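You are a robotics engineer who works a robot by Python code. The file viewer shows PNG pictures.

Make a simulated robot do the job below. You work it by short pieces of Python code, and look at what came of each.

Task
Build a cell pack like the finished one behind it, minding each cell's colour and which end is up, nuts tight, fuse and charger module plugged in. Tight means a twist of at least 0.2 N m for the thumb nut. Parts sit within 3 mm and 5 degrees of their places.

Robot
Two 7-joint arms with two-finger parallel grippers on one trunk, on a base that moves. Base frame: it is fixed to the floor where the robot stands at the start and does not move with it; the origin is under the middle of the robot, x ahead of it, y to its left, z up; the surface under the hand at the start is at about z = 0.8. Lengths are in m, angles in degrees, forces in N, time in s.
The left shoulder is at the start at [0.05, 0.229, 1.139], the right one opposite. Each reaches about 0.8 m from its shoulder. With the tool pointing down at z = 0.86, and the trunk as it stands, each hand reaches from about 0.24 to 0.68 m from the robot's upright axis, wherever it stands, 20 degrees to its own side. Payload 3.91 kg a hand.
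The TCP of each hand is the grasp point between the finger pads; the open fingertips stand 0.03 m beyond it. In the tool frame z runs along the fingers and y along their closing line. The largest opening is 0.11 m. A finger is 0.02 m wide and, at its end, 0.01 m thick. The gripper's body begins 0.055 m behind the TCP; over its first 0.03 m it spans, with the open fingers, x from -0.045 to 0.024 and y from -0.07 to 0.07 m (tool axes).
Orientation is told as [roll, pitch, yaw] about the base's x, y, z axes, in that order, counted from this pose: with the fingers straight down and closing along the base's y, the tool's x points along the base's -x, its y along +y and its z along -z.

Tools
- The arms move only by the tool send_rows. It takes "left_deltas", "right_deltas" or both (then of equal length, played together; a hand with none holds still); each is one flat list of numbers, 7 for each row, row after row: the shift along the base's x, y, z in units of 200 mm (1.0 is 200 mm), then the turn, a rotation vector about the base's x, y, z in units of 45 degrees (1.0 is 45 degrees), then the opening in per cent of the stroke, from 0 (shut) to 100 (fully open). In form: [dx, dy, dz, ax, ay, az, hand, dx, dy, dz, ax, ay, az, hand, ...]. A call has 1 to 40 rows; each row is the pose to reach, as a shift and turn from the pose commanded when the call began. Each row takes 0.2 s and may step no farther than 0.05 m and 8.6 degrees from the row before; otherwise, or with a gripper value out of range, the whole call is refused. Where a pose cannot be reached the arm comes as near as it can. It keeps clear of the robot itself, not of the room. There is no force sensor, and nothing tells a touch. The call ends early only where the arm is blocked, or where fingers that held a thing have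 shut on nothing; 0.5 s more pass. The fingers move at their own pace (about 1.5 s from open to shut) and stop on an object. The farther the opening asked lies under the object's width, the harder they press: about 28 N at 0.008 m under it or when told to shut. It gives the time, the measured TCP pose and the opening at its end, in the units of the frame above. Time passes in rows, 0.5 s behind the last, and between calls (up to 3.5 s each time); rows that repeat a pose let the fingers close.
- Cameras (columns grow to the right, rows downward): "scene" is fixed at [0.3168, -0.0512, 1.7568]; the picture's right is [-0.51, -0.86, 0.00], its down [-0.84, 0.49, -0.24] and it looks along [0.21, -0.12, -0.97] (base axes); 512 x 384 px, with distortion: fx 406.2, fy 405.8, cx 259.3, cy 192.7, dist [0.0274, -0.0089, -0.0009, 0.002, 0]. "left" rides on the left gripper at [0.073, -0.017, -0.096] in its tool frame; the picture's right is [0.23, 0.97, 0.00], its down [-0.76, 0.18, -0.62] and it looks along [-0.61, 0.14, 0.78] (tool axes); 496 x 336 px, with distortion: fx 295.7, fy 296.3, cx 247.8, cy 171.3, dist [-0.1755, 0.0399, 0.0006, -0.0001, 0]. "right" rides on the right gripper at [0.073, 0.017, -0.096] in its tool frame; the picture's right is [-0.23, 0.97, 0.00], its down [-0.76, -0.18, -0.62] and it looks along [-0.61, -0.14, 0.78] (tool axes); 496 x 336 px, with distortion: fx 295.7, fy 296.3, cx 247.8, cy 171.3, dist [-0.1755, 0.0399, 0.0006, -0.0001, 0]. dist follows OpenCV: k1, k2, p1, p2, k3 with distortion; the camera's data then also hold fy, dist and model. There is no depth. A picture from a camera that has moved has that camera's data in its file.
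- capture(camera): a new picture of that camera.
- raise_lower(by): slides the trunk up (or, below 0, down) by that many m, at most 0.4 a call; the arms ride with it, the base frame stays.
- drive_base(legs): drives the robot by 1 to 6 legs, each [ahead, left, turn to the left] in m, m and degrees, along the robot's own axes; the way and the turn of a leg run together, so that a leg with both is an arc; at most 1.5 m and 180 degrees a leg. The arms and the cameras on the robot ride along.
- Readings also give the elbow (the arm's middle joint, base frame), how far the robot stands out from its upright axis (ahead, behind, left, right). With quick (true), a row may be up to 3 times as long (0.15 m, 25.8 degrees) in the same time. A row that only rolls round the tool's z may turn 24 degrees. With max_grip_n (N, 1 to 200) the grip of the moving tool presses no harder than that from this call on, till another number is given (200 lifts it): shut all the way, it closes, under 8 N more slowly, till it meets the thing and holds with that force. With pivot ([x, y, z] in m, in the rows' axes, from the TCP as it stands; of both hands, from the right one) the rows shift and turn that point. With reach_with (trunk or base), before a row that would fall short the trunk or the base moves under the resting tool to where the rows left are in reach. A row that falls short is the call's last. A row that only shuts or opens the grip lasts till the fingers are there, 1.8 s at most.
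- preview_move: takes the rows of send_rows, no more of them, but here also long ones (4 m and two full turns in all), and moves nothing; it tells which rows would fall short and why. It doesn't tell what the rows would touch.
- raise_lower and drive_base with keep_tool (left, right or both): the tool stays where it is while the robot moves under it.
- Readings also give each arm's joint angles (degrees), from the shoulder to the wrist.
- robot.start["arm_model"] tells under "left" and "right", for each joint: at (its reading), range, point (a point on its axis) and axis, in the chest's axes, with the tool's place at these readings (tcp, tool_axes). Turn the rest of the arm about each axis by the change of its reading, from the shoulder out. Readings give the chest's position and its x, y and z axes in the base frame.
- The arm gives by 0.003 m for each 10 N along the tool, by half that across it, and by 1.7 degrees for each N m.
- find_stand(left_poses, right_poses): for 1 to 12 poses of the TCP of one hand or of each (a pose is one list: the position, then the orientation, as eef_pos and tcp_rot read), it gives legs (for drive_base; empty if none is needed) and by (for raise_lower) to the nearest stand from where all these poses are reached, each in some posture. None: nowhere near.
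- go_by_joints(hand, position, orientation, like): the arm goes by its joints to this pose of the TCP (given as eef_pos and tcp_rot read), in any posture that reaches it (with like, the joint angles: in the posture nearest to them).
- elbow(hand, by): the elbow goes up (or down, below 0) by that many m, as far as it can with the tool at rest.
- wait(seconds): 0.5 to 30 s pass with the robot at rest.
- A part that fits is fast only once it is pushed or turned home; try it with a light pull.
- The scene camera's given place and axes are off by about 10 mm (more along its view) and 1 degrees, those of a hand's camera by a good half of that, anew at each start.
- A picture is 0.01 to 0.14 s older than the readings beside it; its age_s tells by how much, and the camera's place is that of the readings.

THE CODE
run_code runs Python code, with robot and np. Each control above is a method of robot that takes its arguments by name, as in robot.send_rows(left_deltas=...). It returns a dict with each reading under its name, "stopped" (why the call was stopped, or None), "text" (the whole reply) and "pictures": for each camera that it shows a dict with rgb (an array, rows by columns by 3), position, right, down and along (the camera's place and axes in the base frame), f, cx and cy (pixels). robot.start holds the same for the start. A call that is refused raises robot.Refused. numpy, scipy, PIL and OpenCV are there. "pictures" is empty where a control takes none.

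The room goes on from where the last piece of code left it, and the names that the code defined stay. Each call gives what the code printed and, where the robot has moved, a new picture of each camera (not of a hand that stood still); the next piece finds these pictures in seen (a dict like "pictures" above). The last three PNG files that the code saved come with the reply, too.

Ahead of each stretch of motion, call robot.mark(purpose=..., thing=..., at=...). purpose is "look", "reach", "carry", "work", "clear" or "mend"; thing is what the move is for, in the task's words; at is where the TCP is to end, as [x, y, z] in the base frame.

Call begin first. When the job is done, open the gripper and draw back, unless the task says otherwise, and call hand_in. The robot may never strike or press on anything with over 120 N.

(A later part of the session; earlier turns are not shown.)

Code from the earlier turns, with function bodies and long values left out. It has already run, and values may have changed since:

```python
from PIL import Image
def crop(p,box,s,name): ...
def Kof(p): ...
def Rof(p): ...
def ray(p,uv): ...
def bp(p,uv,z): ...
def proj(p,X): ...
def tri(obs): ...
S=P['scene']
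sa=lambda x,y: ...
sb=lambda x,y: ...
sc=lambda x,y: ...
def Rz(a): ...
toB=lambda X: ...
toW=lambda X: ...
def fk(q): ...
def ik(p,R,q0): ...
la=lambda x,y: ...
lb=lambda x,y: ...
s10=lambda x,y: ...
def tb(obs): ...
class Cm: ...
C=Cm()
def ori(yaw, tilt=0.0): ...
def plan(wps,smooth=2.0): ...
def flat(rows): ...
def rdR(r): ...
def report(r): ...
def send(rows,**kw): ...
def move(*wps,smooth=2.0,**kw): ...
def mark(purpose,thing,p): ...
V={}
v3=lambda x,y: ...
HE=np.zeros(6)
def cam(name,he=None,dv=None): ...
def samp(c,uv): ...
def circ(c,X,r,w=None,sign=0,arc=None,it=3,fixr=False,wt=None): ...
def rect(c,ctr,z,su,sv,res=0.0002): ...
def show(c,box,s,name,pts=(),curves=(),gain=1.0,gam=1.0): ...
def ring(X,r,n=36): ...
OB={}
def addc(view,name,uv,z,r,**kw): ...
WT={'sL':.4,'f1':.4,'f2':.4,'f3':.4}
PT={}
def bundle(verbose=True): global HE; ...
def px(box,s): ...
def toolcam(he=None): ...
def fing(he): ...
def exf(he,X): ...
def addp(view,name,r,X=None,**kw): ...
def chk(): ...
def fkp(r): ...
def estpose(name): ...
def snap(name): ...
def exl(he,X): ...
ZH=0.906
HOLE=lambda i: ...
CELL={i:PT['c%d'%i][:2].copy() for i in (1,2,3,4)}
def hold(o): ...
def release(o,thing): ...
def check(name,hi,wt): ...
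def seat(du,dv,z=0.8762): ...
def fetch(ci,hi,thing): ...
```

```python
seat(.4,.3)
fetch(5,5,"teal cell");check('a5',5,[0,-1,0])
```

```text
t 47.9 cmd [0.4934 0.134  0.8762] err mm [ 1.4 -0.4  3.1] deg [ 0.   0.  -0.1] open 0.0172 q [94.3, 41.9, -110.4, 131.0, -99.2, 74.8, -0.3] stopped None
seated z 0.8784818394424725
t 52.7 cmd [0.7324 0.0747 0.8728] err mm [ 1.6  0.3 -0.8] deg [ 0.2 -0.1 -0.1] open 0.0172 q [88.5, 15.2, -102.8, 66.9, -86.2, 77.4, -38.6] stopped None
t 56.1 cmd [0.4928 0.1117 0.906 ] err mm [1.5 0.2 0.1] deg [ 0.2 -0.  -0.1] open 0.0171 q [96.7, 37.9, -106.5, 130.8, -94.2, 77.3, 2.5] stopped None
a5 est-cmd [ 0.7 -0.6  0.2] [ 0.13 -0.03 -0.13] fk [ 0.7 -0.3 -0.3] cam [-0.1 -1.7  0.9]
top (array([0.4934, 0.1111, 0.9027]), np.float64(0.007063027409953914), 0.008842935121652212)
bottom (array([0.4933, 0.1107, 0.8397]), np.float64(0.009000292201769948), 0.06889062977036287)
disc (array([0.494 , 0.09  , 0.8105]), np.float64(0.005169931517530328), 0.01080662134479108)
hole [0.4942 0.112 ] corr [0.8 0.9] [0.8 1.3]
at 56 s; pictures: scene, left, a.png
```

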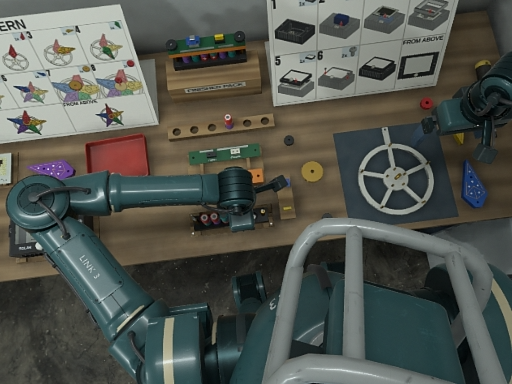

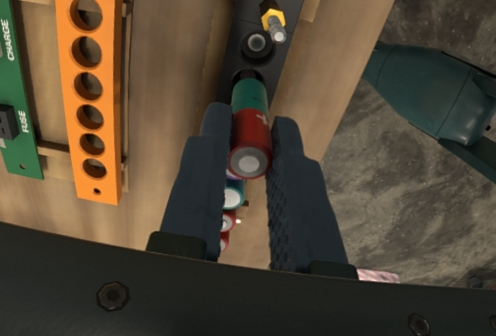

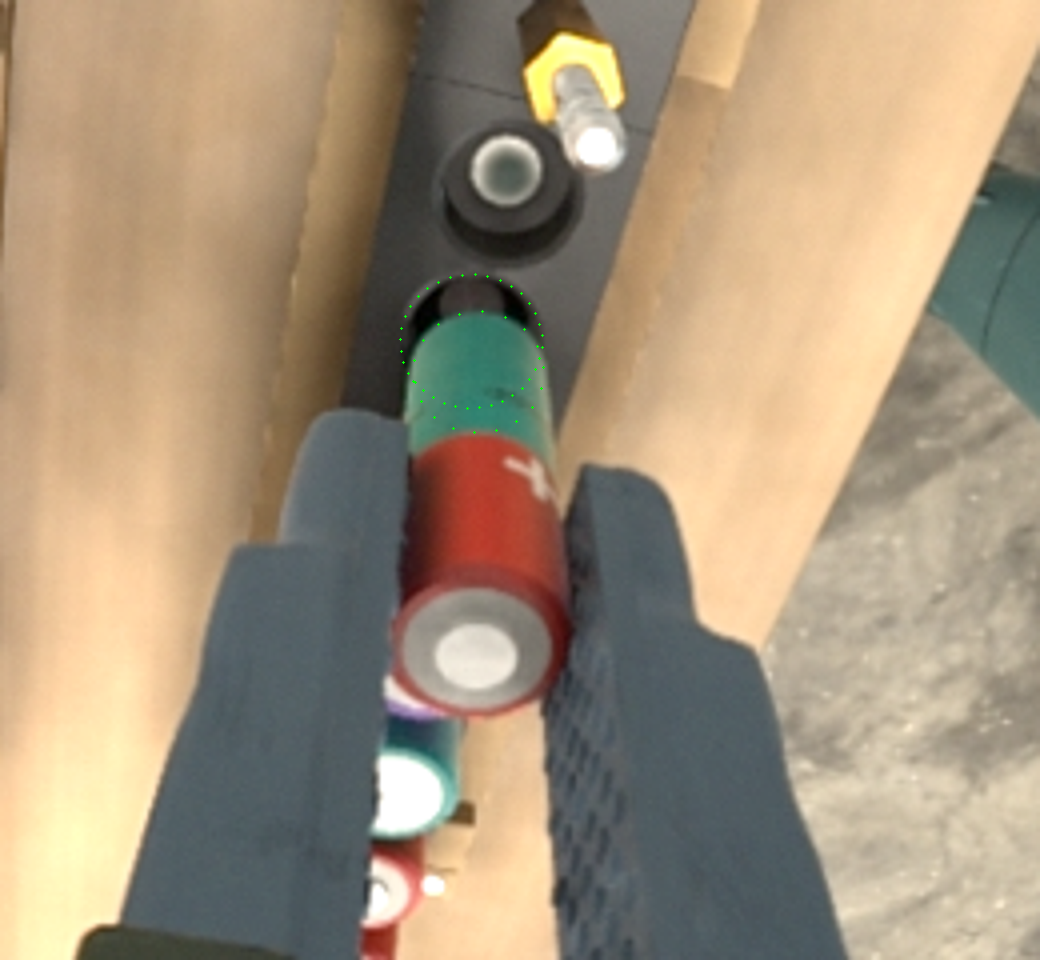

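```python
seat(.6,1.1);snap('b5')
fetch(4,6,"purple cell");check('a6',6,[0,-1,0])
c=cam('a6');print(circ(c,[*HOLE(6),.826],.0105,w=.001,sign=1,arc=(180,360),fixr=True))
```

```text
t 57.5 cmd [0.4934 0.1128 0.8762] err mm [ 2.  -0.4  3.4] deg [ 0.3 -0.2 -0.1] open 0.0171 q [94.2, 37.0, -110.1, 129.4, -98.9, 74.5, 2.9] stopped None
seated z 0.8775445552924155
b5 est-cmd [ 1.5 -0.5  2.8] [ 0.24 -0.19 -0.14] fk [ 1.6 -0.8  1.3] cam [ 0.9 -0.2  4.1]
t 62.3 cmd [0.7329 0.1197 0.8728] err mm [ 2.6 -1.3  1.1] deg [ 0.3 -0.1 -0.1] open 0.0174 q [89.5, 21.7, -104.0, 70.9, -86.0, 76.5, -41.2] stopped None
t 65.8 cmd [0.4926 0.0897 0.906 ] err mm [1.  1.4 0.9] deg [ 0.3 -0.1 -0.1] open 0.0173 q [97.1, 32.9, -106.3, 128.8, -93.2, 76.8, 5.3] stopped None
a6 est-cmd [0.5 0.1 0.5] [ 0.24 -0.1  -0.15] fk [ 0.5 -0.3  0.6] cam [ 0.2 -0.5 -0. ]
top (array([0.4929, 0.091 , 0.903 ]), np.float64(0.0070882665747528835), 0.00548217772192508)
bottom (array([0.4933, 0.0906, 0.84  ]), np.float64(0.009000149872440306), 0.19366697271674602)
hole [0.4936 0.0896] corr [ 0.7 -1.4] [ 0.3 -1. ]
(array([0.4931, 0.0912, 0.826 ]), np.float64(0.010499801135601703), 0.23431630478857635)
at 66 s; pictures: scene, left, a.png
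```

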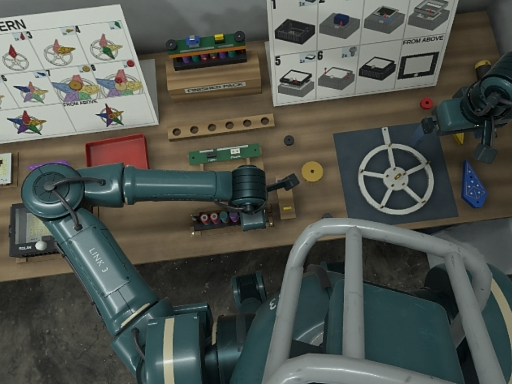

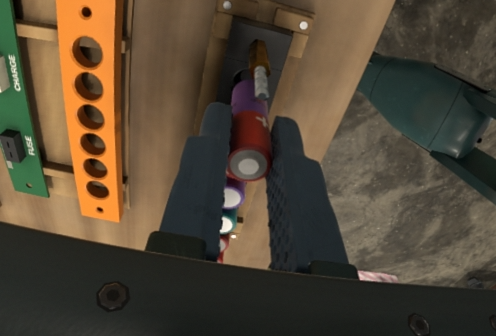

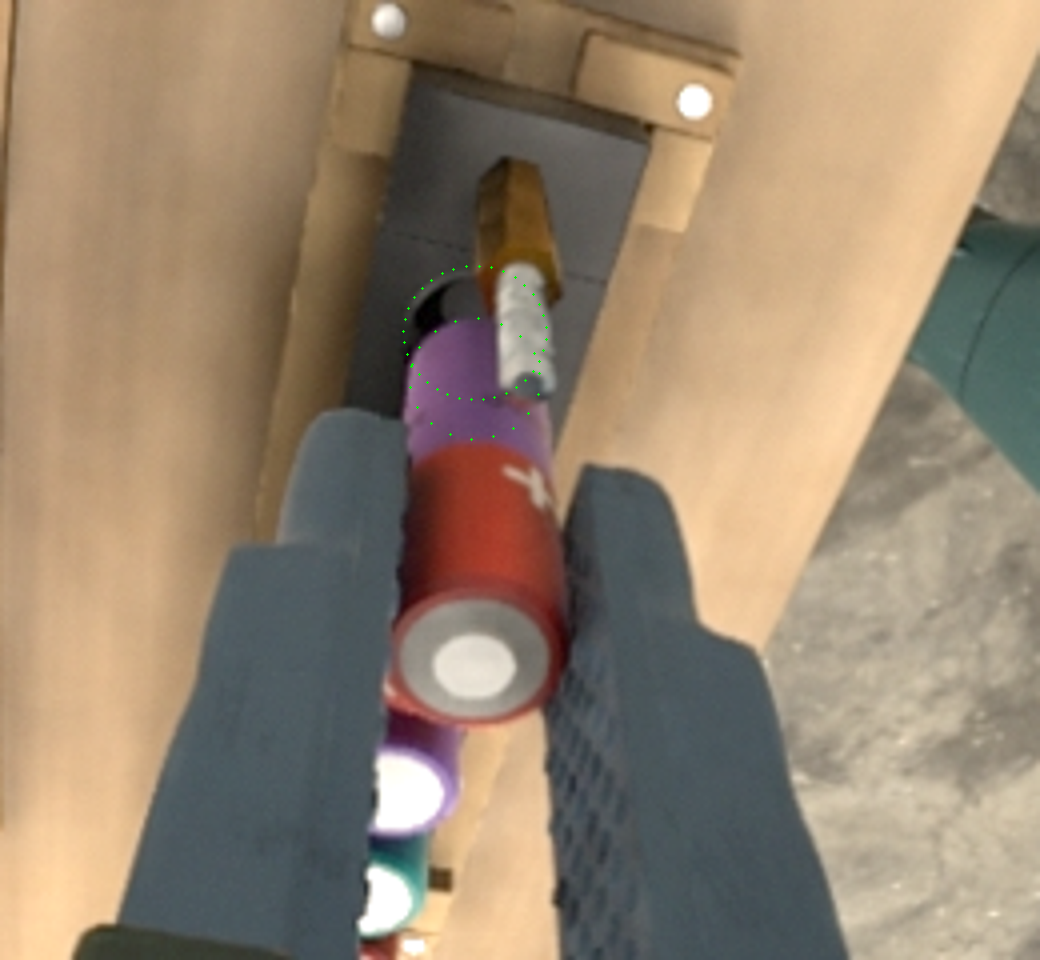

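```python
seat(.5,0.1);snap('b6')
for k,ns in (('a2',['oL','o1','o2']),('a3',['oL','o1','o2','o3']),('a4',['oL','o1','o2','o3','o4','pL']),('a5',['oL','o1','o2','o3','o4','o5','pL']),('a6',['oL','o2','o3','o4','o5','o6','oR','pL']),('b1',['oL','o1'])):
    for n in ns:
        if n in('oL','oR','pL'): addp(k,n,.0027,sign=1,w=.0015)
        else: addp(k,n,.0094,wt=[1,0,0],w=.0012)
bundle();LF=-fing(HE)[0,2];print(LF)
Image.fromarray(np.vstack([rect(cam(k),(.591,.143),.8274,.07,.22) for k in ('v1','a6','s')])).save('a.png')
show(cam('b6'),(0,0,390,260),3,'b.png',gain=1.4,gam=.8)
```

```text
t 67.2 cmd [0.493  0.0898 0.8762] err mm [1.4 0.7 2.7] deg [ 0.3 -0.2 -0.1] open 0.0173 q [94.3, 31.9, -109.8, 127.4, -98.0, 74.2, 5.9] stopped None
seated z 0.8772260628222741
b6 est-cmd [ 0.9 -0.1  1.8] [ 0.31 -0.13 -0.1 ] fk [ 1.1 -0.4  1. ] cam [ 0.2 -0.5  1.9]
a2 oL [0.592  0.221  0.8277] 2.71 0.06 [ 0.1 -0.3]
a2 o1 [0.5918 0.1982 0.8274] 9.38 0.06 [ 0.  -0.3]
a2 o2 [0.5915 0.1762 0.8274] 9.44 0.07 [ 0.1 -0.5]
a3 oL [0.5917 0.221  0.8277] 2.73 0.07 [ 0.5 -0.3]
a3 o1 [0.5916 0.1981 0.8274] 9.33 0.06 [ 0.3 -0.3]
a3 o2 [0.5913 0.1762 0.8274] 9.38 0.06 [ 0.4 -0.4]
a3 o3 [0.5911 0.1543 0.8274] 9.37 0.06 [ 0.5 -0.3]
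a4 oL [0.5917 0.2212 0.8277] 2.6 0.07 [ 0.5 -0. ]
a4 o1 [0.5915 0.1984 0.8274] 9.31 0.06 [0.4 0.1]
a4 o2 [0.5913 0.1765 0.8274] 9.33 0.06 [0.5 0.1]
a4 o3 [0.591  0.1546 0.8274] 9.4 0.06 [0.6 0.2]
a4 o4 [0.5908 0.1326 0.8274] 9.39 0.06 [0.6 0.3]
a4 pL [0.6614 0.2196 0.8188] 2.8 0.08 [0.4 0.1]
a5 oL [0.5917 0.2204 0.8277] 2.53 0.14 [ 0.3 -0.7]
a5 o1 [0.5916 0.1976 0.8274] 9.25 0.07 [ 0.2 -0.8]
a5 o2 [0.5913 0.1757 0.8274] 9.27 0.06 [ 0.3 -0.9]
a5 o3 [0.591  0.1537 0.8274] 9.37 0.06 [ 0.5 -0.9]
a5 o4 [0.5907 0.1318 0.8274] 9.39 0.06 [ 0.6 -1. ]
a5 o5 [0.5904 0.1098 0.8274] 9.36 0.06 [ 0.7 -1.1]
a5 pL [0.6615 0.2187 0.8188] 2.84 0.08 [ 0.1 -0.8]
a6 oL [0.5915 0.2215 0.8277] 2.55 0.14 [0.7 0.3]
a6 o2 [0.5911 0.1768 0.8274] 9.29 0.07 [0.7 0.4]
a6 o3 [0.5908 0.1548 0.8274] 9.29 0.06 [0.8 0.4]
a6 o4 [0.5905 0.1328 0.8274] 9.38 0.06 [0.9 0.5]
a6 o5 [0.5902 0.1108 0.8274] 9.37 0.06 [1.1 0.5]
a6 o6 [0.5899 0.0888 0.8274] 9.42 0.06 [1.4 0.6]
a6 oR [0.5896 0.0659 0.8274] 2.76 0.08 [1.6 0.4]
a6 pL [0.6626 0.2208 0.8188] 1.45 0.23 [-0.4  0.9]
b1 oL [0.5918 0.2209 0.8277] 2.74 0.06 [ 0.4 -0.5]
b1 o1 [0.5917 0.1982 0.8274] 9.36 0.06 [ 0.2 -0.3]
HE [ 8.08  1.9  -9.84] [-0.25  0.02  0.15] sd [0.34 0.22 1.41] [0.06 0.07 0.05]
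a1 dv [-0.02  0.14 -0.04] [ 0.01 -0.    0.01] rms 0.06 []
a2 dv [-0.12  0.1  -0.02] [0.   0.   0.01] rms 0.03 []
a3 dv [0.04 0.08 0.05] [ 0.01 -0.   -0.  ] rms 0.04 []
a4 dv [ 0.02 -0.22  0.09] [ 0.01 -0.02 -0.02] rms 0.07 []
a5 dv [-0.01  0.41  0.21] [ 0.02 -0.02  0.02] rms 0.04 []
a6 dv [ 0.49 -0.19 -0.2 ] [-0.04  0.02  0.01] rms 0.2 [('pL', array([ 0.7, -0.3]))]
b1 dv [-0.07  0.07  0.03] [0. 0. 0.] rms 0.04 []
g1 dv [-0.35 -0.19 -0.7 ] [-0.01 -0.04 -0.01] rms 0.09 []
s dv [-0.35 -0.27  0.09] [-0.07  0.02  0.03] rms 0.09 []
v0 dv [ 0.18 -0.03  0.07] [ 0.01 -0.01 -0.01] rms 0.12 []
v1 dv [-0.21  0.05  0.33] [-0.01  0.01  0.02] rms 0.13 []
v2 dv [-0.04  0.01  0.05] [0. 0. 0.] rms 0.15 []
v3 dv [ 0.2  -0.15 -0.08] [ 0.    0.03 -0.01] rms 0.09 []
c1 [0.7352 0.2541 0.8712] [0.2 0.5 1.6]
c2 [0.7348 0.2095 0.87  ] [0.2 0.3 1.5]
c3 [0.7344 0.1645 0.8699] [0.2 0.3 1.5]
c4 [0.7337 0.1194 0.87  ] [0.3 0.3 1.5]
d2 [0.4939 0.1787 0.8069] [0.2 0.3 1.6]
f1 [0.8673 0.2323 0.9512] [1.2 1.1 2. ]
f2 [0.8683 0.232  0.8825] [1.3 1.2 2.4]
f3 [0.8198 0.2538 0.8825] [1.  1.2 2.3]
g1 [0.8791 0.1804 0.9718] [0.6 0.4 2. ]
g2 [0.8775 0.1608 0.9718] [0.6 0.4 2. ]
g3 [0.8736 0.1861 0.9701] [0.6 0.5 2. ]
g4 [0.8692 0.1258 0.955 ] [0.6 0.3 1.9]
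g5 [0.8691 0.1163 0.9548] [0.6 0.3 2. ]
k1 [0.6606 0.1187 0.8268] [0.2 0.3 1.7]
k2 [0.6606 0.1088 0.8273] [0.2 0.3 1.5]
o1 [0.5918 0.1984 0.8271] [0.2 0.3 1.4]
o2 [0.5915 0.1764 0.827 ] [0.2 0.3 1.4]
o3 [0.5912 0.1545 0.827 ] [0.2 0.3 1.4]
o4 [0.5909 0.1325 0.827 ] [0.2 0.3 1.4]
o5 [0.5907 0.1105 0.827 ] [0.2 0.3 1.4]
o6 [0.5904 0.0885 0.8269] [0.2 0.3 1.5]
oL [0.5919 0.2212 0.8272] [0.2 0.3 1.4]
oR [0.5902 0.0657 0.8269] [0.2 0.3 1.5]
pL [0.6618 0.2195 0.8186] [0.2 0.3 1.5]
pR [0.6601 0.0636 0.8186] [0.3 0.3 1.5]
sL [0.4949 0.2225 0.8917] [0.3 0.5 1.5]
0.02775243713267756
at 67 s; pictures: scene, left, a.png, b.png
```

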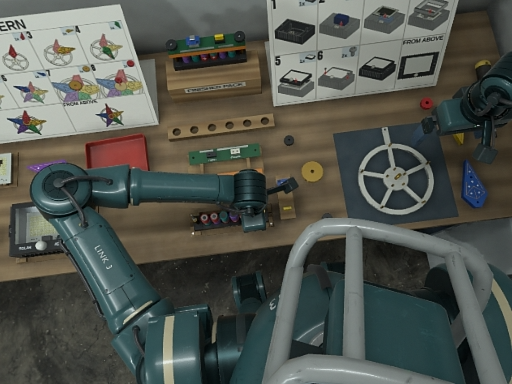

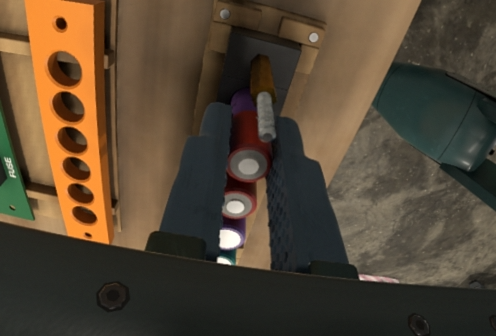

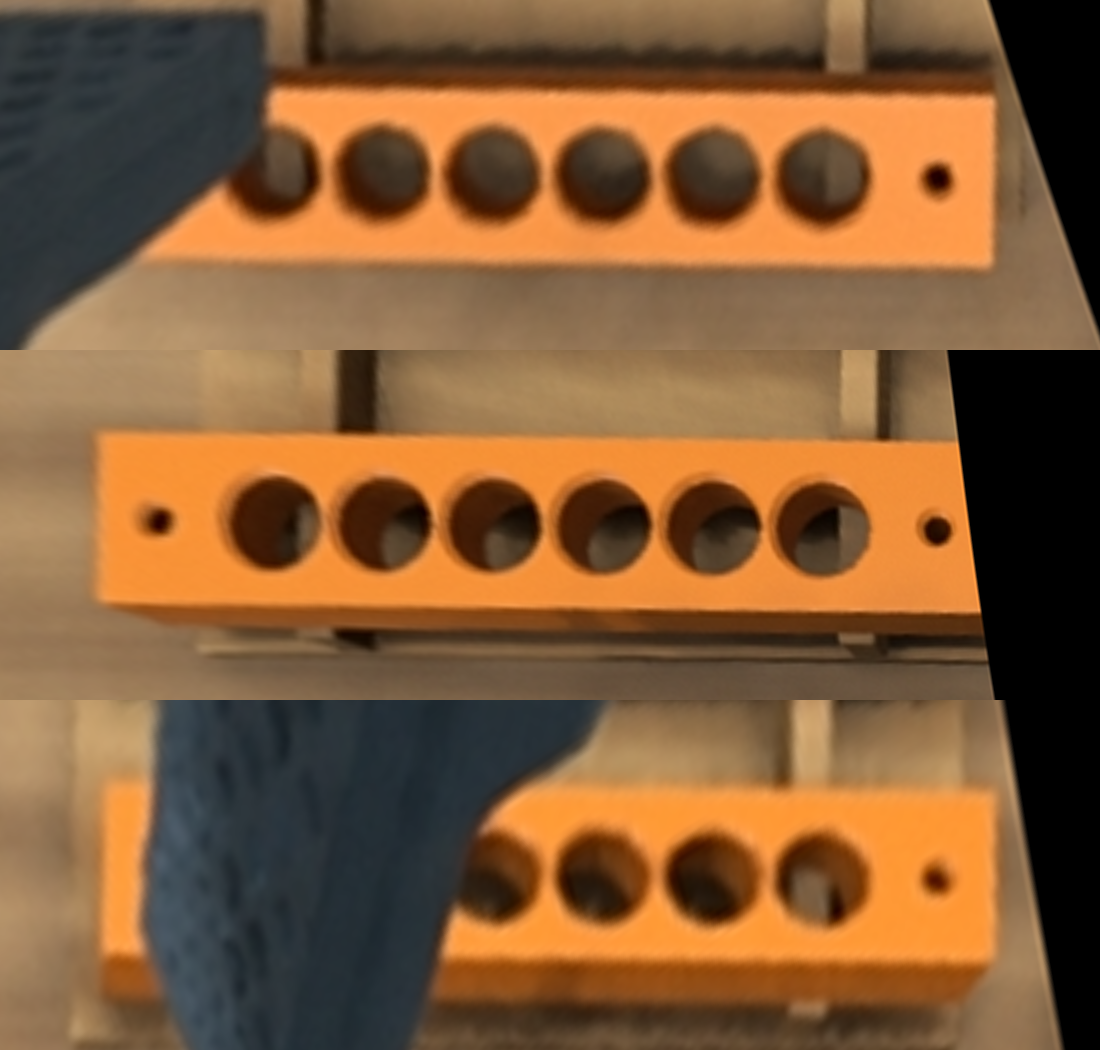

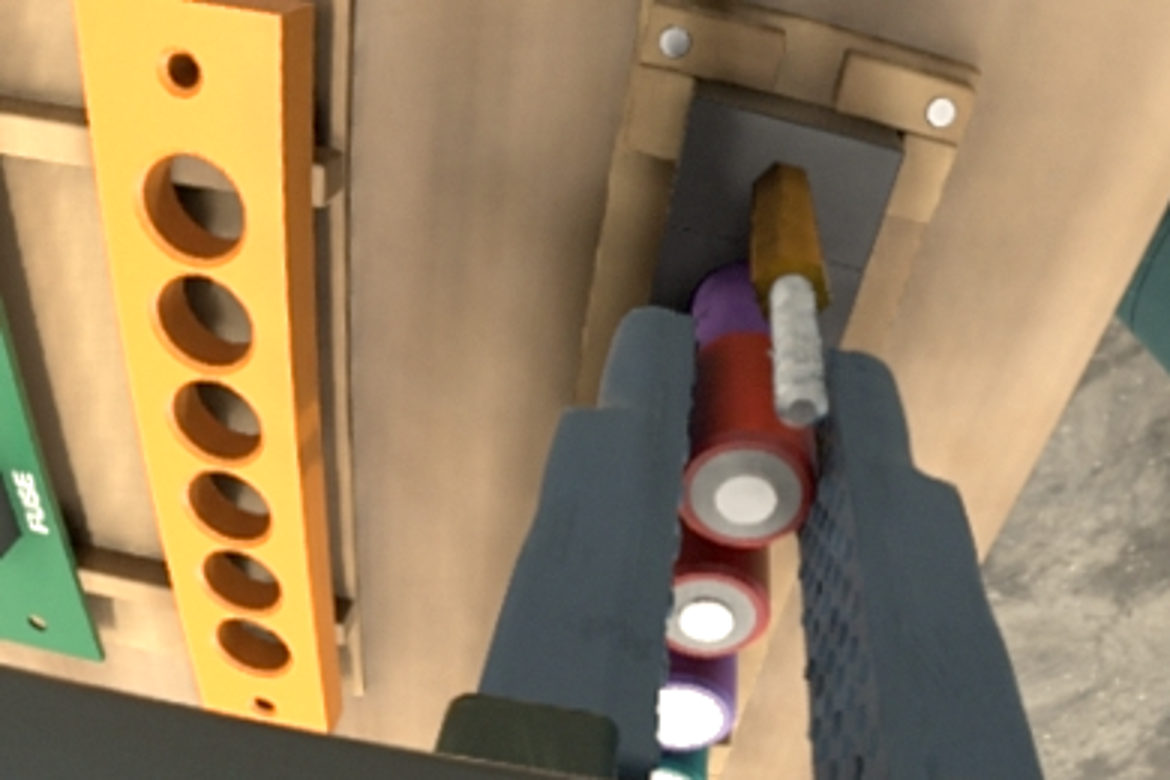

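```python
del OB[('a6','pL')];del OB[('s','d2')]
A=px((130,0),4);B=px((0,0),3)
OB[('a5','sR')]=A(597,147);OB[('a6','sR')]=A(529,386);OB[('b6','sR')]=B(802,411);OB[('b1','sL')]=A(413,945);OB[('a2','sL')]=A(384,879);WT['sR']=.6
addc('a6','n1',A(389,21),.815,.0025,wt=[0,0,-1],w=.0012);addc('a6','n2',A(694,102),.815,.0025,wt=[0,0,-1],w=.0012)
addc('b6','n1',B(675,42),.815,.0025,wt=[0,0,-1],w=.0012);addc('b6','n2',B(941,112),.815,.0025,wt=[0,0,-1],w=.0012)
OB[('v1','n1')]=np.array(v3(1304,81));OB[('v1','n2')]=np.array(v3(1392,119))
for n in ('o3','o4','o5','o6'): addp('b6',n,.0094,wt=[1,0,0],w=.0012)
addp('b6','oR',.0027,sign=1,w=.0012)
bundle(False)
for n in ('sL','sR','oL','oR','n1','n2'):print(n,PT[n])
oc=(PT['oL']+PT['oR'])/2;YO=90-np.degrees(np.arctan2(*(PT['oL']-PT['oR'])[:2]));print(oc,YO,90-np.degrees(np.arctan2(*(PT['sL']-PT['sR'])[:2])))
g=[oc[0]-.0012,oc[1]+.0002,0.8415]
mark("reach","spacer",g)
rows=[hold(.04)];C.o=.04
rows+=plan([dict(p=[*C.p[:2],.935],v=.03,o=.05),dict(p=[*g[:2],.93],R=ori(YO),v=.04,o=.056),dict(p=g,v=.022)])
rows.append((rows[-1][0],rows[-1][1],0.0));r=send(rows,max_grip_n=28)
c=snap('og');show(c,(0,0,496,300),3,'a.png',gain=1.3,gam=.9)
```

```text
a6 n1 [0.5154 0.0507 0.815 ] 2.18 0.06 [0. 0.]
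a6 n2 [0.471  0.0512 0.815 ] 2.21 0.06 [ 0.2 -0. ]
b6 n1 [0.5151 0.0509 0.815 ] 2.18 0.06 [-0.2  0.2]
b6 n2 [0.4708 0.0513 0.815 ] 2.21 0.05 [0.1 0.3]
b6 o3 [0.5905 0.1541 0.827 ] 9.24 0.06 [ 1.1 -0.2]
b6 o4 [0.5902 0.1323 0.827 ] 9.26 0.06 [ 1.1 -0.1]
b6 o5 [0.59   0.1103 0.827 ] 9.31 0.06 [ 1.2 -0. ]
b6 o6 [0.5896 0.0885 0.8269] 9.38 0.06 [1.4 0.2]
b6 oR [0.5894 0.0657 0.8269] 2.78 0.05 [1.4 0.3]
HE [  8.03   1.97 -10.07] [-0.27  0.02  0.14] sd [0.33 0.21 1.39] [0.06 0.07 0.05]
a1 dv [-0.05  0.18 -0.05] [0.   0.01 0.01] rms 0.08 []
a2 dv [-0.14  0.16 -0.11] [0.   0.01 0.01] rms 0.08 []
a3 dv [-0.    0.12  0.01] [ 0.01 -0.   -0.  ] rms 0.05 []
a4 dv [ 0.02 -0.13 -0.02] [ 0.   -0.   -0.01] rms 0.03 []
a5 dv [0.05 0.55 0.03] [0.01 0.   0.03] rms 0.04 []
a6 dv [ 0.38 -0.27 -0.25] [-0.   -0.01  0.02] rms 0.05 []
b1 dv [-0.23  0.03  0.15] [ 0.   -0.01  0.  ] rms 0.14 []
b6 dv [ 0.22 -0.25  0.6 ] [-0.01 -0.03 -0.01] rms 0.05 []
g1 dv [-0.29 -0.18 -0.75] [-0.01 -0.04 -0.01] rms 0.08 []
s dv [-0.22 -0.08  0.07] [-0.03  0.02 -0.01] rms 0.09 []
v0 dv [0.15 0.01 0.07] [ 0.01 -0.01 -0.01] rms 0.12 []
v1 dv [-0.27  0.06  0.28] [-0.01  0.02 -0.01] rms 0.14 []
v2 dv [-0.02 -0.03  0.04] [0. 0. 0.] rms 0.15 []
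v3 dv [ 0.24 -0.14 -0.1 ] [ 0.    0.03 -0.02] rms 0.09 []
sL [0.4949 0.2227 0.8913]
sR [0.4938 0.0672 0.8911]
oL [0.592  0.2213 0.8269]
oR [0.5902 0.0656 0.8266]
n1 [0.5153 0.0505 0.8157]
n2 [0.4712 0.0509 0.8159]
[0.5911 0.1435 0.8267] 89.33071491074948 89.56941344845738
t 71.1 cmd [0.5899 0.1437 0.8415] err mm [ 0.9 -0.8  1.8] deg [ 0.2 -0.  -0. ] open 0.0334 q [90.1, 38.3, -110.6, 109.4, -97.0, 70.8, -18.4] stopped None
og est-cmd [ 1.  -0.2  0.8] [ 0.2   0.05 -0.02] fk [ 0.7  0.  -0.4] cam [1.4 0.1 1.5]
at 71 s; pictures: scene, left, a.png
```

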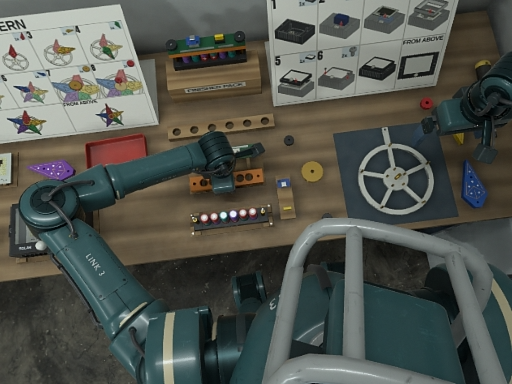

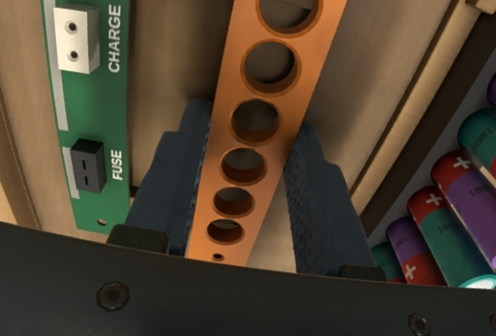

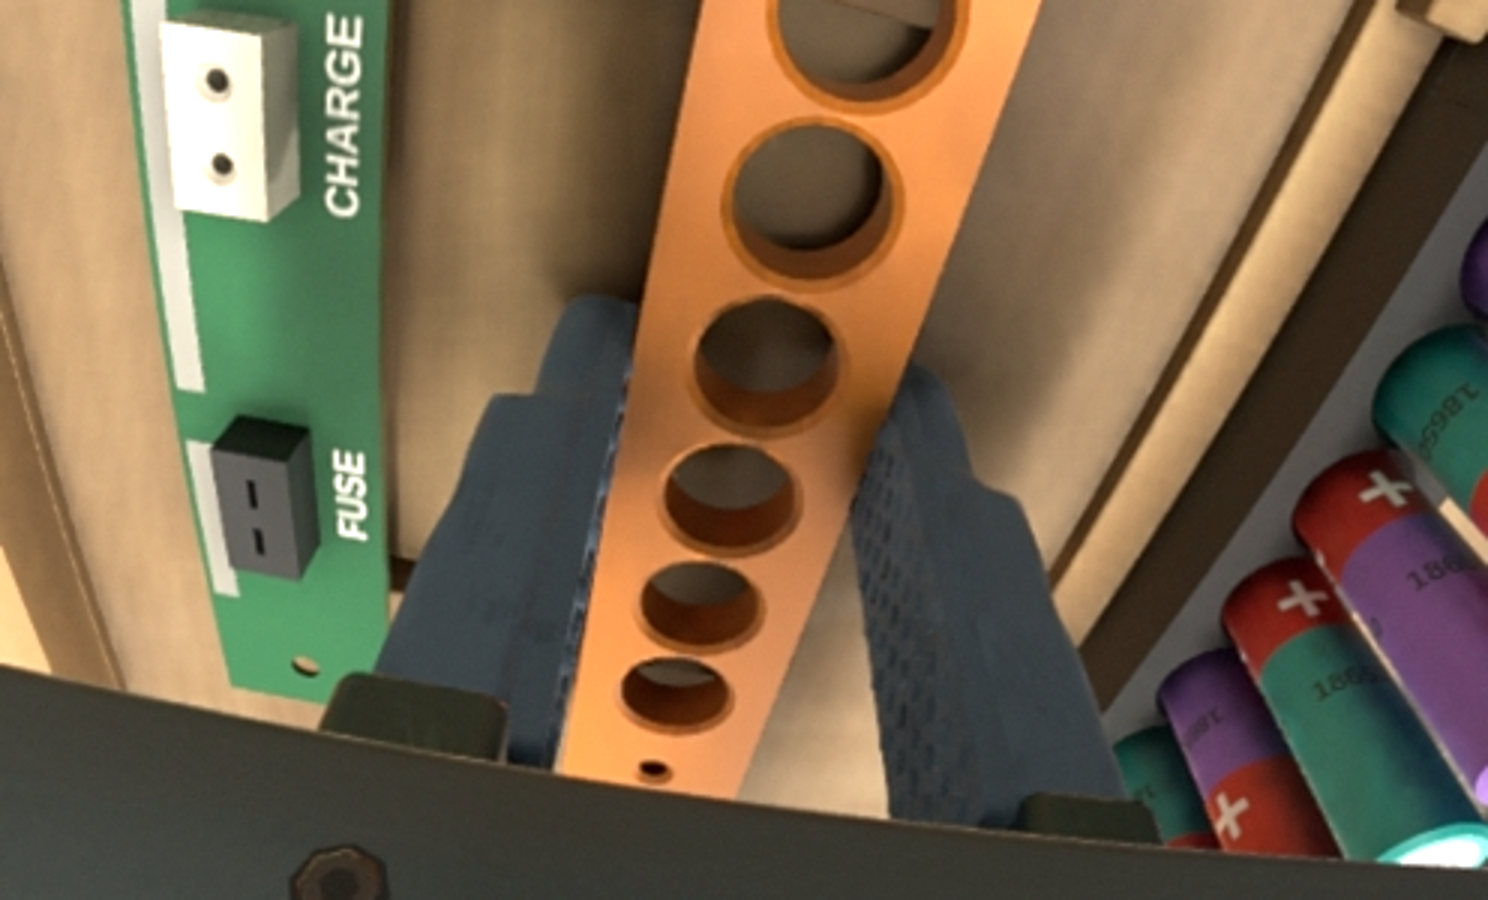

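```python
def holes(c,ctr,yaw,z,ids=(2,3,4,5)):
    d=np.array([np.cos(np.radians(yaw)),np.sin(np.radians(yaw))]);out=[]
    for i in ids:
        X,r,e=circ(c,[*(np.array(ctr[:2])+d*(3.5-i)*.022),z],.0094,w=.0012,arc=(10,170),wt=[1,0,0],fixr=True);out.append(X);print(i,X,round(r*1e3,2),round(e,2))
    return np.array(out)
c=cam('og');print(V['og']['p']);o=holes(c,oc,YO,.8267);print(o.mean(0))
addp('og','k1',.0012,sign=1,w=.0007,X=bp(c,v3(222,164),.827));addp('og','k2',.0012,sign=1,w=.0007,X=bp(c,v3(217,81),.827))
HC=np.array([.4943,.1450]);YH=89.55
h=HC+[-.0010,.0002]
mark("carry","spacer",[*h,.888])
move(dict(p=[*C.p[:2],.86],v=.015),dict(p=[*C.p[:2],.942],v=.032),dict(p=[*h,.945],R=ori(YH),v=.03),dict(p=[*h,.9245],v=.01))
c=snap('oa');show(c,(0,0,496,300),3,'a.png',gain=1.3,gam=.9,curves=[ring([*HOLE(i)+[0,.0004],.8745],.007) for i in (3,4,5,6)])
Image.fromarray(np.vstack([rect(cam('og'),V['og']['p'],V['og']['p'][2]-.0145,.06,.2,.00016),rect(c,V['oa']['p'],V['oa']['p'][2]-.0145,.06,.2,.00016)])).save('b.png')
```

```text
[0.5908 0.1435 0.8423]
2 [0.5912 0.1763 0.8267] 9.4 0.04
3 [0.5909 0.1543 0.8267] 9.4 0.06
4 [0.5907 0.1323 0.8267] 9.4 0.0
5 [0.5904 0.1104 0.8267] 9.4 0.05
[0.5908 0.1433 0.8267]
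og k1 [0.6606 0.1183 0.827 ] 1.3 0.03 [0.1 0.1]
og k2 [0.6604 0.1083 0.827 ] 1.33 0.03 [ 0.2 -0.1]
t 73.8 cmd [0.4933 0.1452 0.9245] err mm [1.5 0.8 0.6] deg [ 0.3 -0.  -0.2] open 0.0334 q [100.9, 45.6, -107.2, 133.5, -90.9, 78.1, -3.8] stopped None
oa est-cmd [1.  0.1 0.4] [ 0.2   0.01 -0.22] fk [ 1.4  0.1 -0.1] cam [-0.1 -0.6  0.8]
at 74 s; pictures: scene, left, a.png, b.png
```

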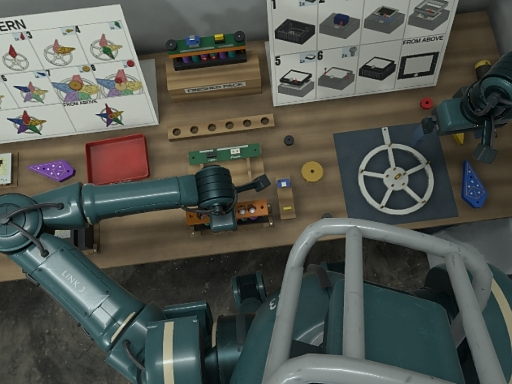

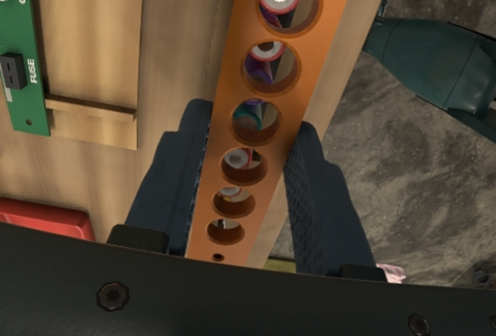

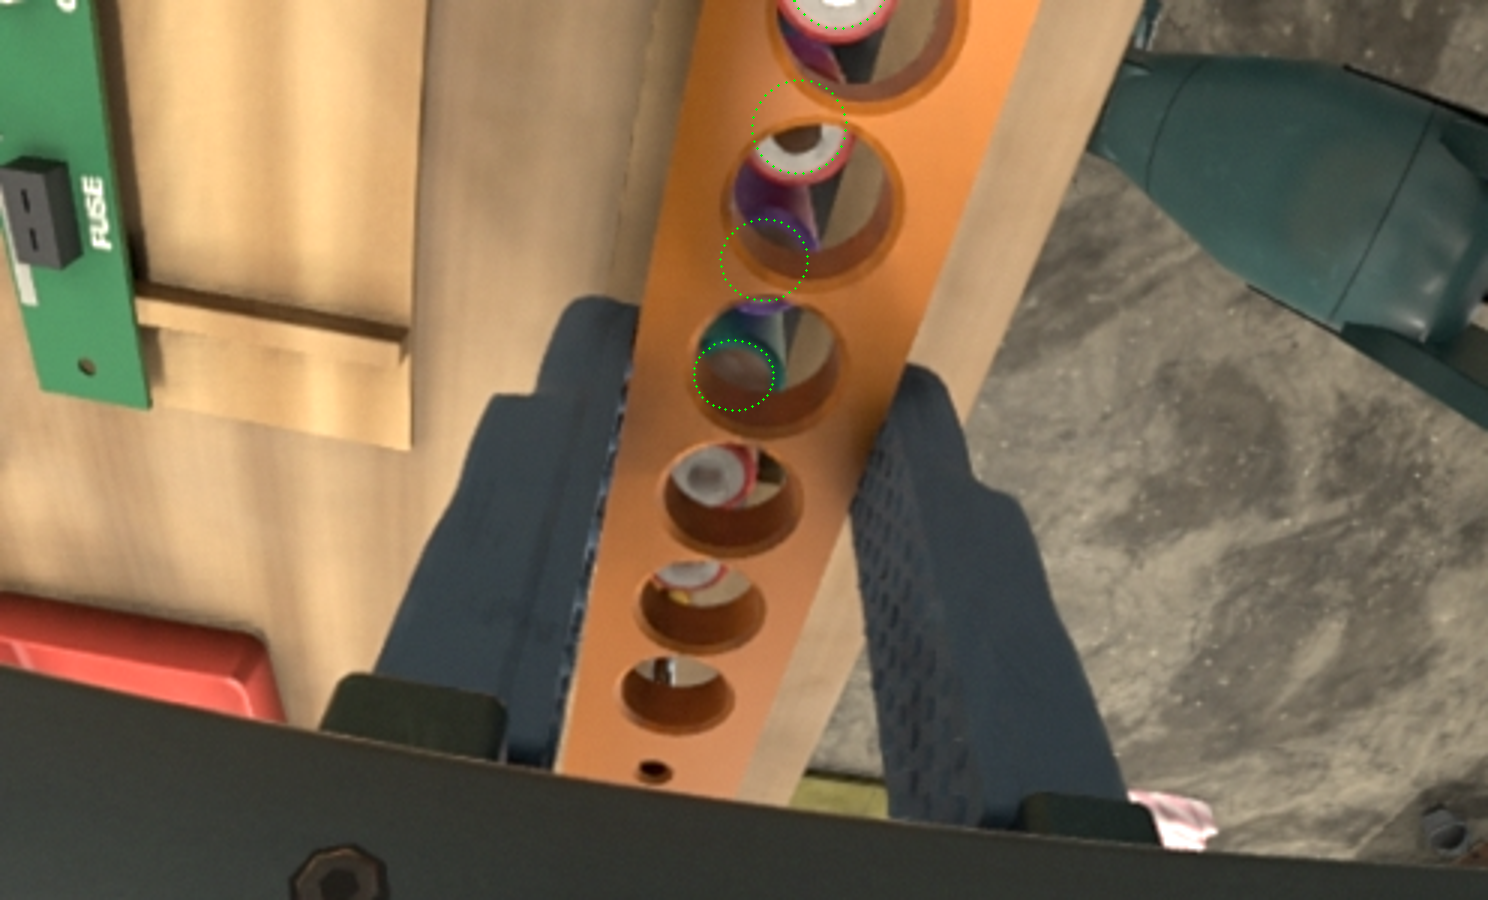

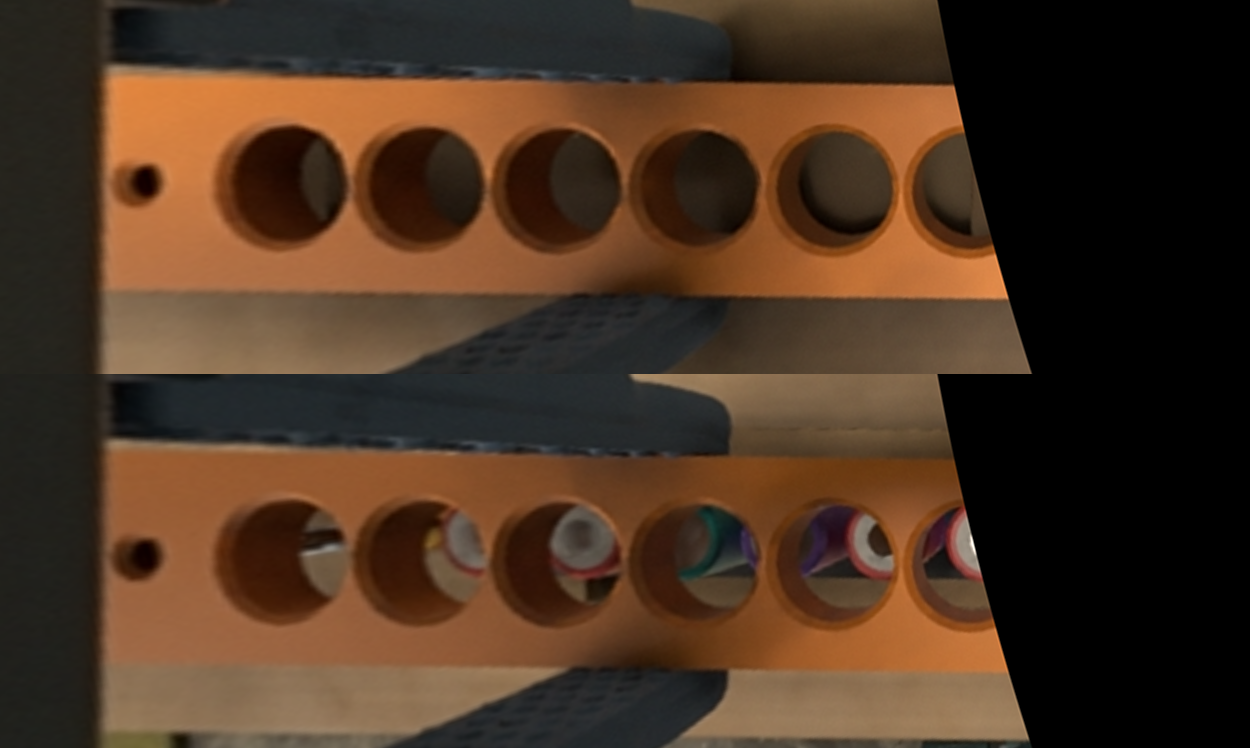

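```python
c=cam('oa');tp=V['oa']['p'];o=holes(c,tp,YH,tp[2]-.0156)
cs=[circ(c,[*HOLE(i),.8745],.007,wt=[0,-1,0],w=.001,arc=a,fixr=True)[0] for i,a in ((2,(90,240)),(5,(15,165)))]
print(cs,(cs[0]-o[0])[:2]*1e3,(cs[1]-o[3])[:2]*1e3);print('pL',circ(c,PT['pL'],.0027,sign=1)[0]-PT['pL'])
print('hex top',tri([(cam('a5'),A(574,82)),(cam('b6'),B(792,292))]))
d=((cs[0]-o[0])+(cs[1]-o[3]))[:2]/2;print(d)
assert np.abs(d).max()<.0012
q=C.p[:2]+d*.7
r=move(dict(p=[*q,.921],R=ori(YH+.2),v=.004),dict(p=[*q,.905],v=.005))
c=snap('ob');show(c,(0,0,496,300),3,'a.png',gain=1.3,gam=.9)
```

```text
2 [0.4947 0.1781 0.9093] 9.4 0.07
3 [0.4944 0.1561 0.9093] 9.4 0.06
4 [0.4942 0.1341 0.9093] 9.4 0.06
5 [0.4939 0.1121 0.9093] 9.4 0.06
[array([0.4946, 0.1781, 0.8745]), array([0.4942, 0.1121, 0.8745])] [-0.0891  0.0237] [ 0.267 -0.019]
pL [-0.0005 -0.0002  0.    ]
hex top (array([0.494 , 0.0668, 0.8646]), [array([0., 0.]), array([-0., -0.])])
[0.0001 0.    ]
t 75.4 cmd [0.4934 0.1452 0.905 ] err mm [1.4 1.5 1. ] deg [ 0.1 -0.   0. ] open 0.0334 q [98.4, 45.2, -108.9, 133.0, -94.6, 76.7, -2.8] stopped None
ob est-cmd [1.3 0.5 0.9] [ 0.19 -0.02  0.03] fk [1.7 0.4 0.4] cam [ 0.6 -0.4  1.3]
at 75 s; pictures: scene, left, a.png
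```

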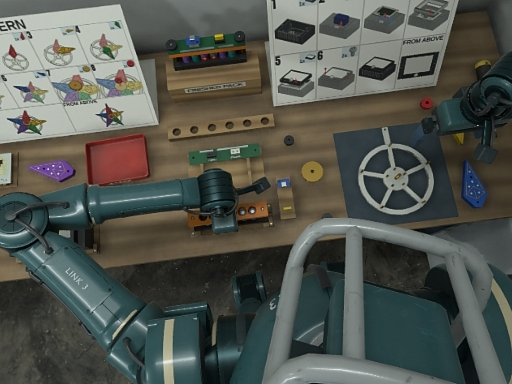

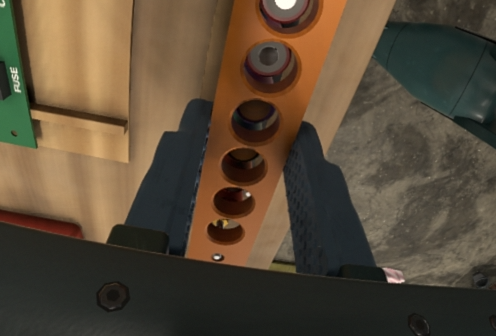

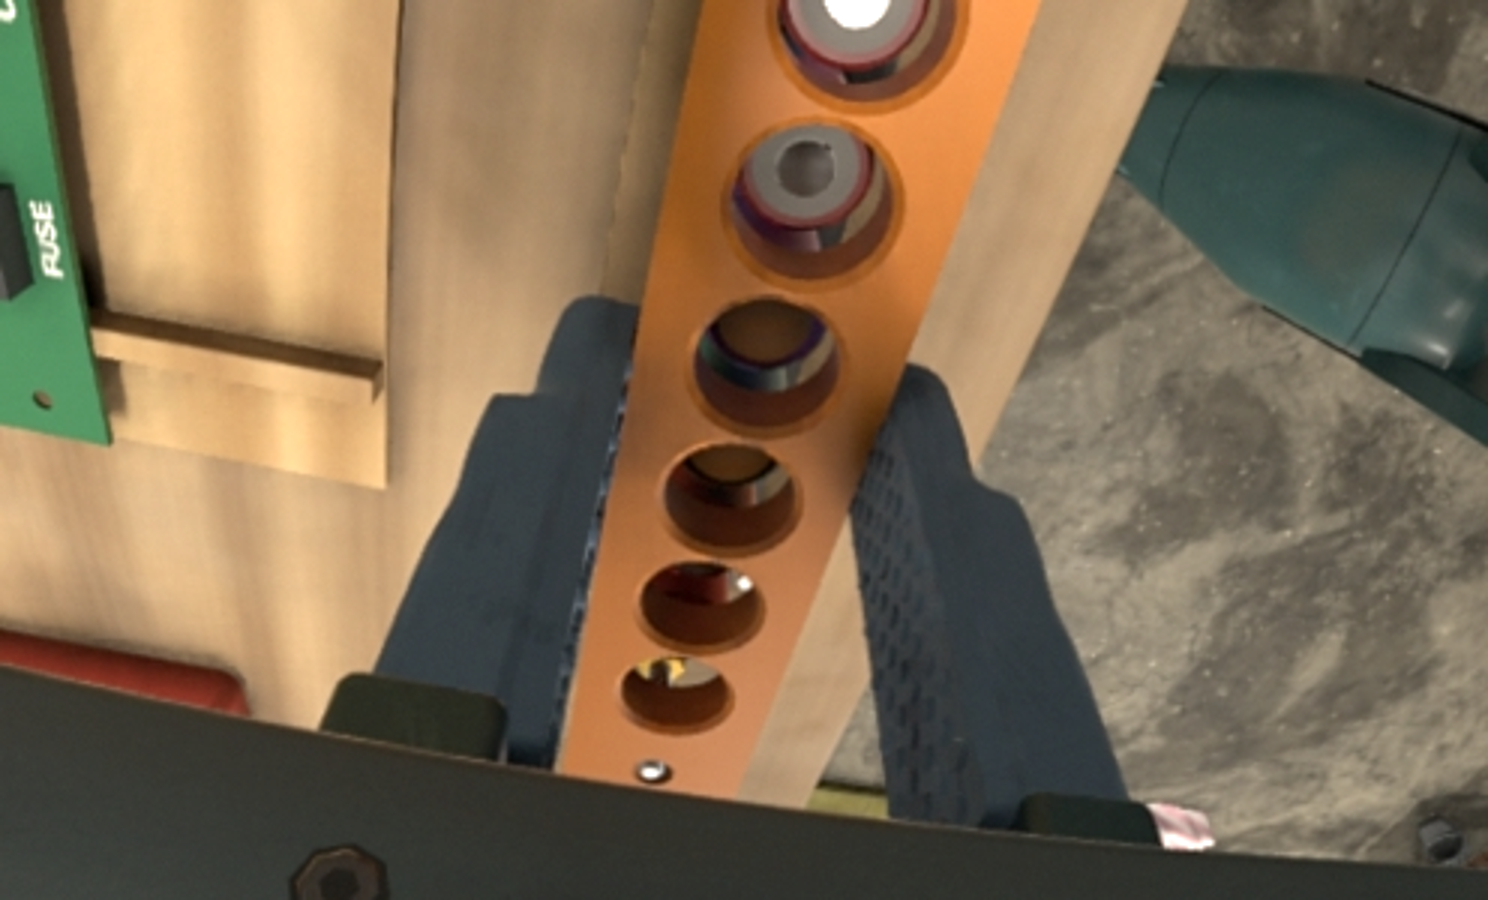

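```python
r=move(dict(p=[*C.p[:2],.8885],v=.005))
c=snap('oc');show(c,(0,0,496,300),3,'a.png',gain=1.3,gam=.9)
Image.fromarray(np.vstack([rect(cam(k),(.661,.1415),.8186,.06,.2,.00016) for k in ('v0','v1','og')])).save('b.png')
```

```text
t 76.8 cmd [0.4934 0.1452 0.8885] err mm [ 0.7 -0.1  3.1] deg [-0.  -0.1  0. ] open 0.0334 q [96.3, 44.7, -110.1, 132.4, -97.4, 75.5, -2.4] stopped None
oc est-cmd [ 0.8 -0.4  2.3] [ 0.07 -0.07 -0.03] fk [ 1.5 -0.5  1.8] cam [-0.  -0.5  2.2]
at 77 s; pictures: scene, left, a.png, b.png
```

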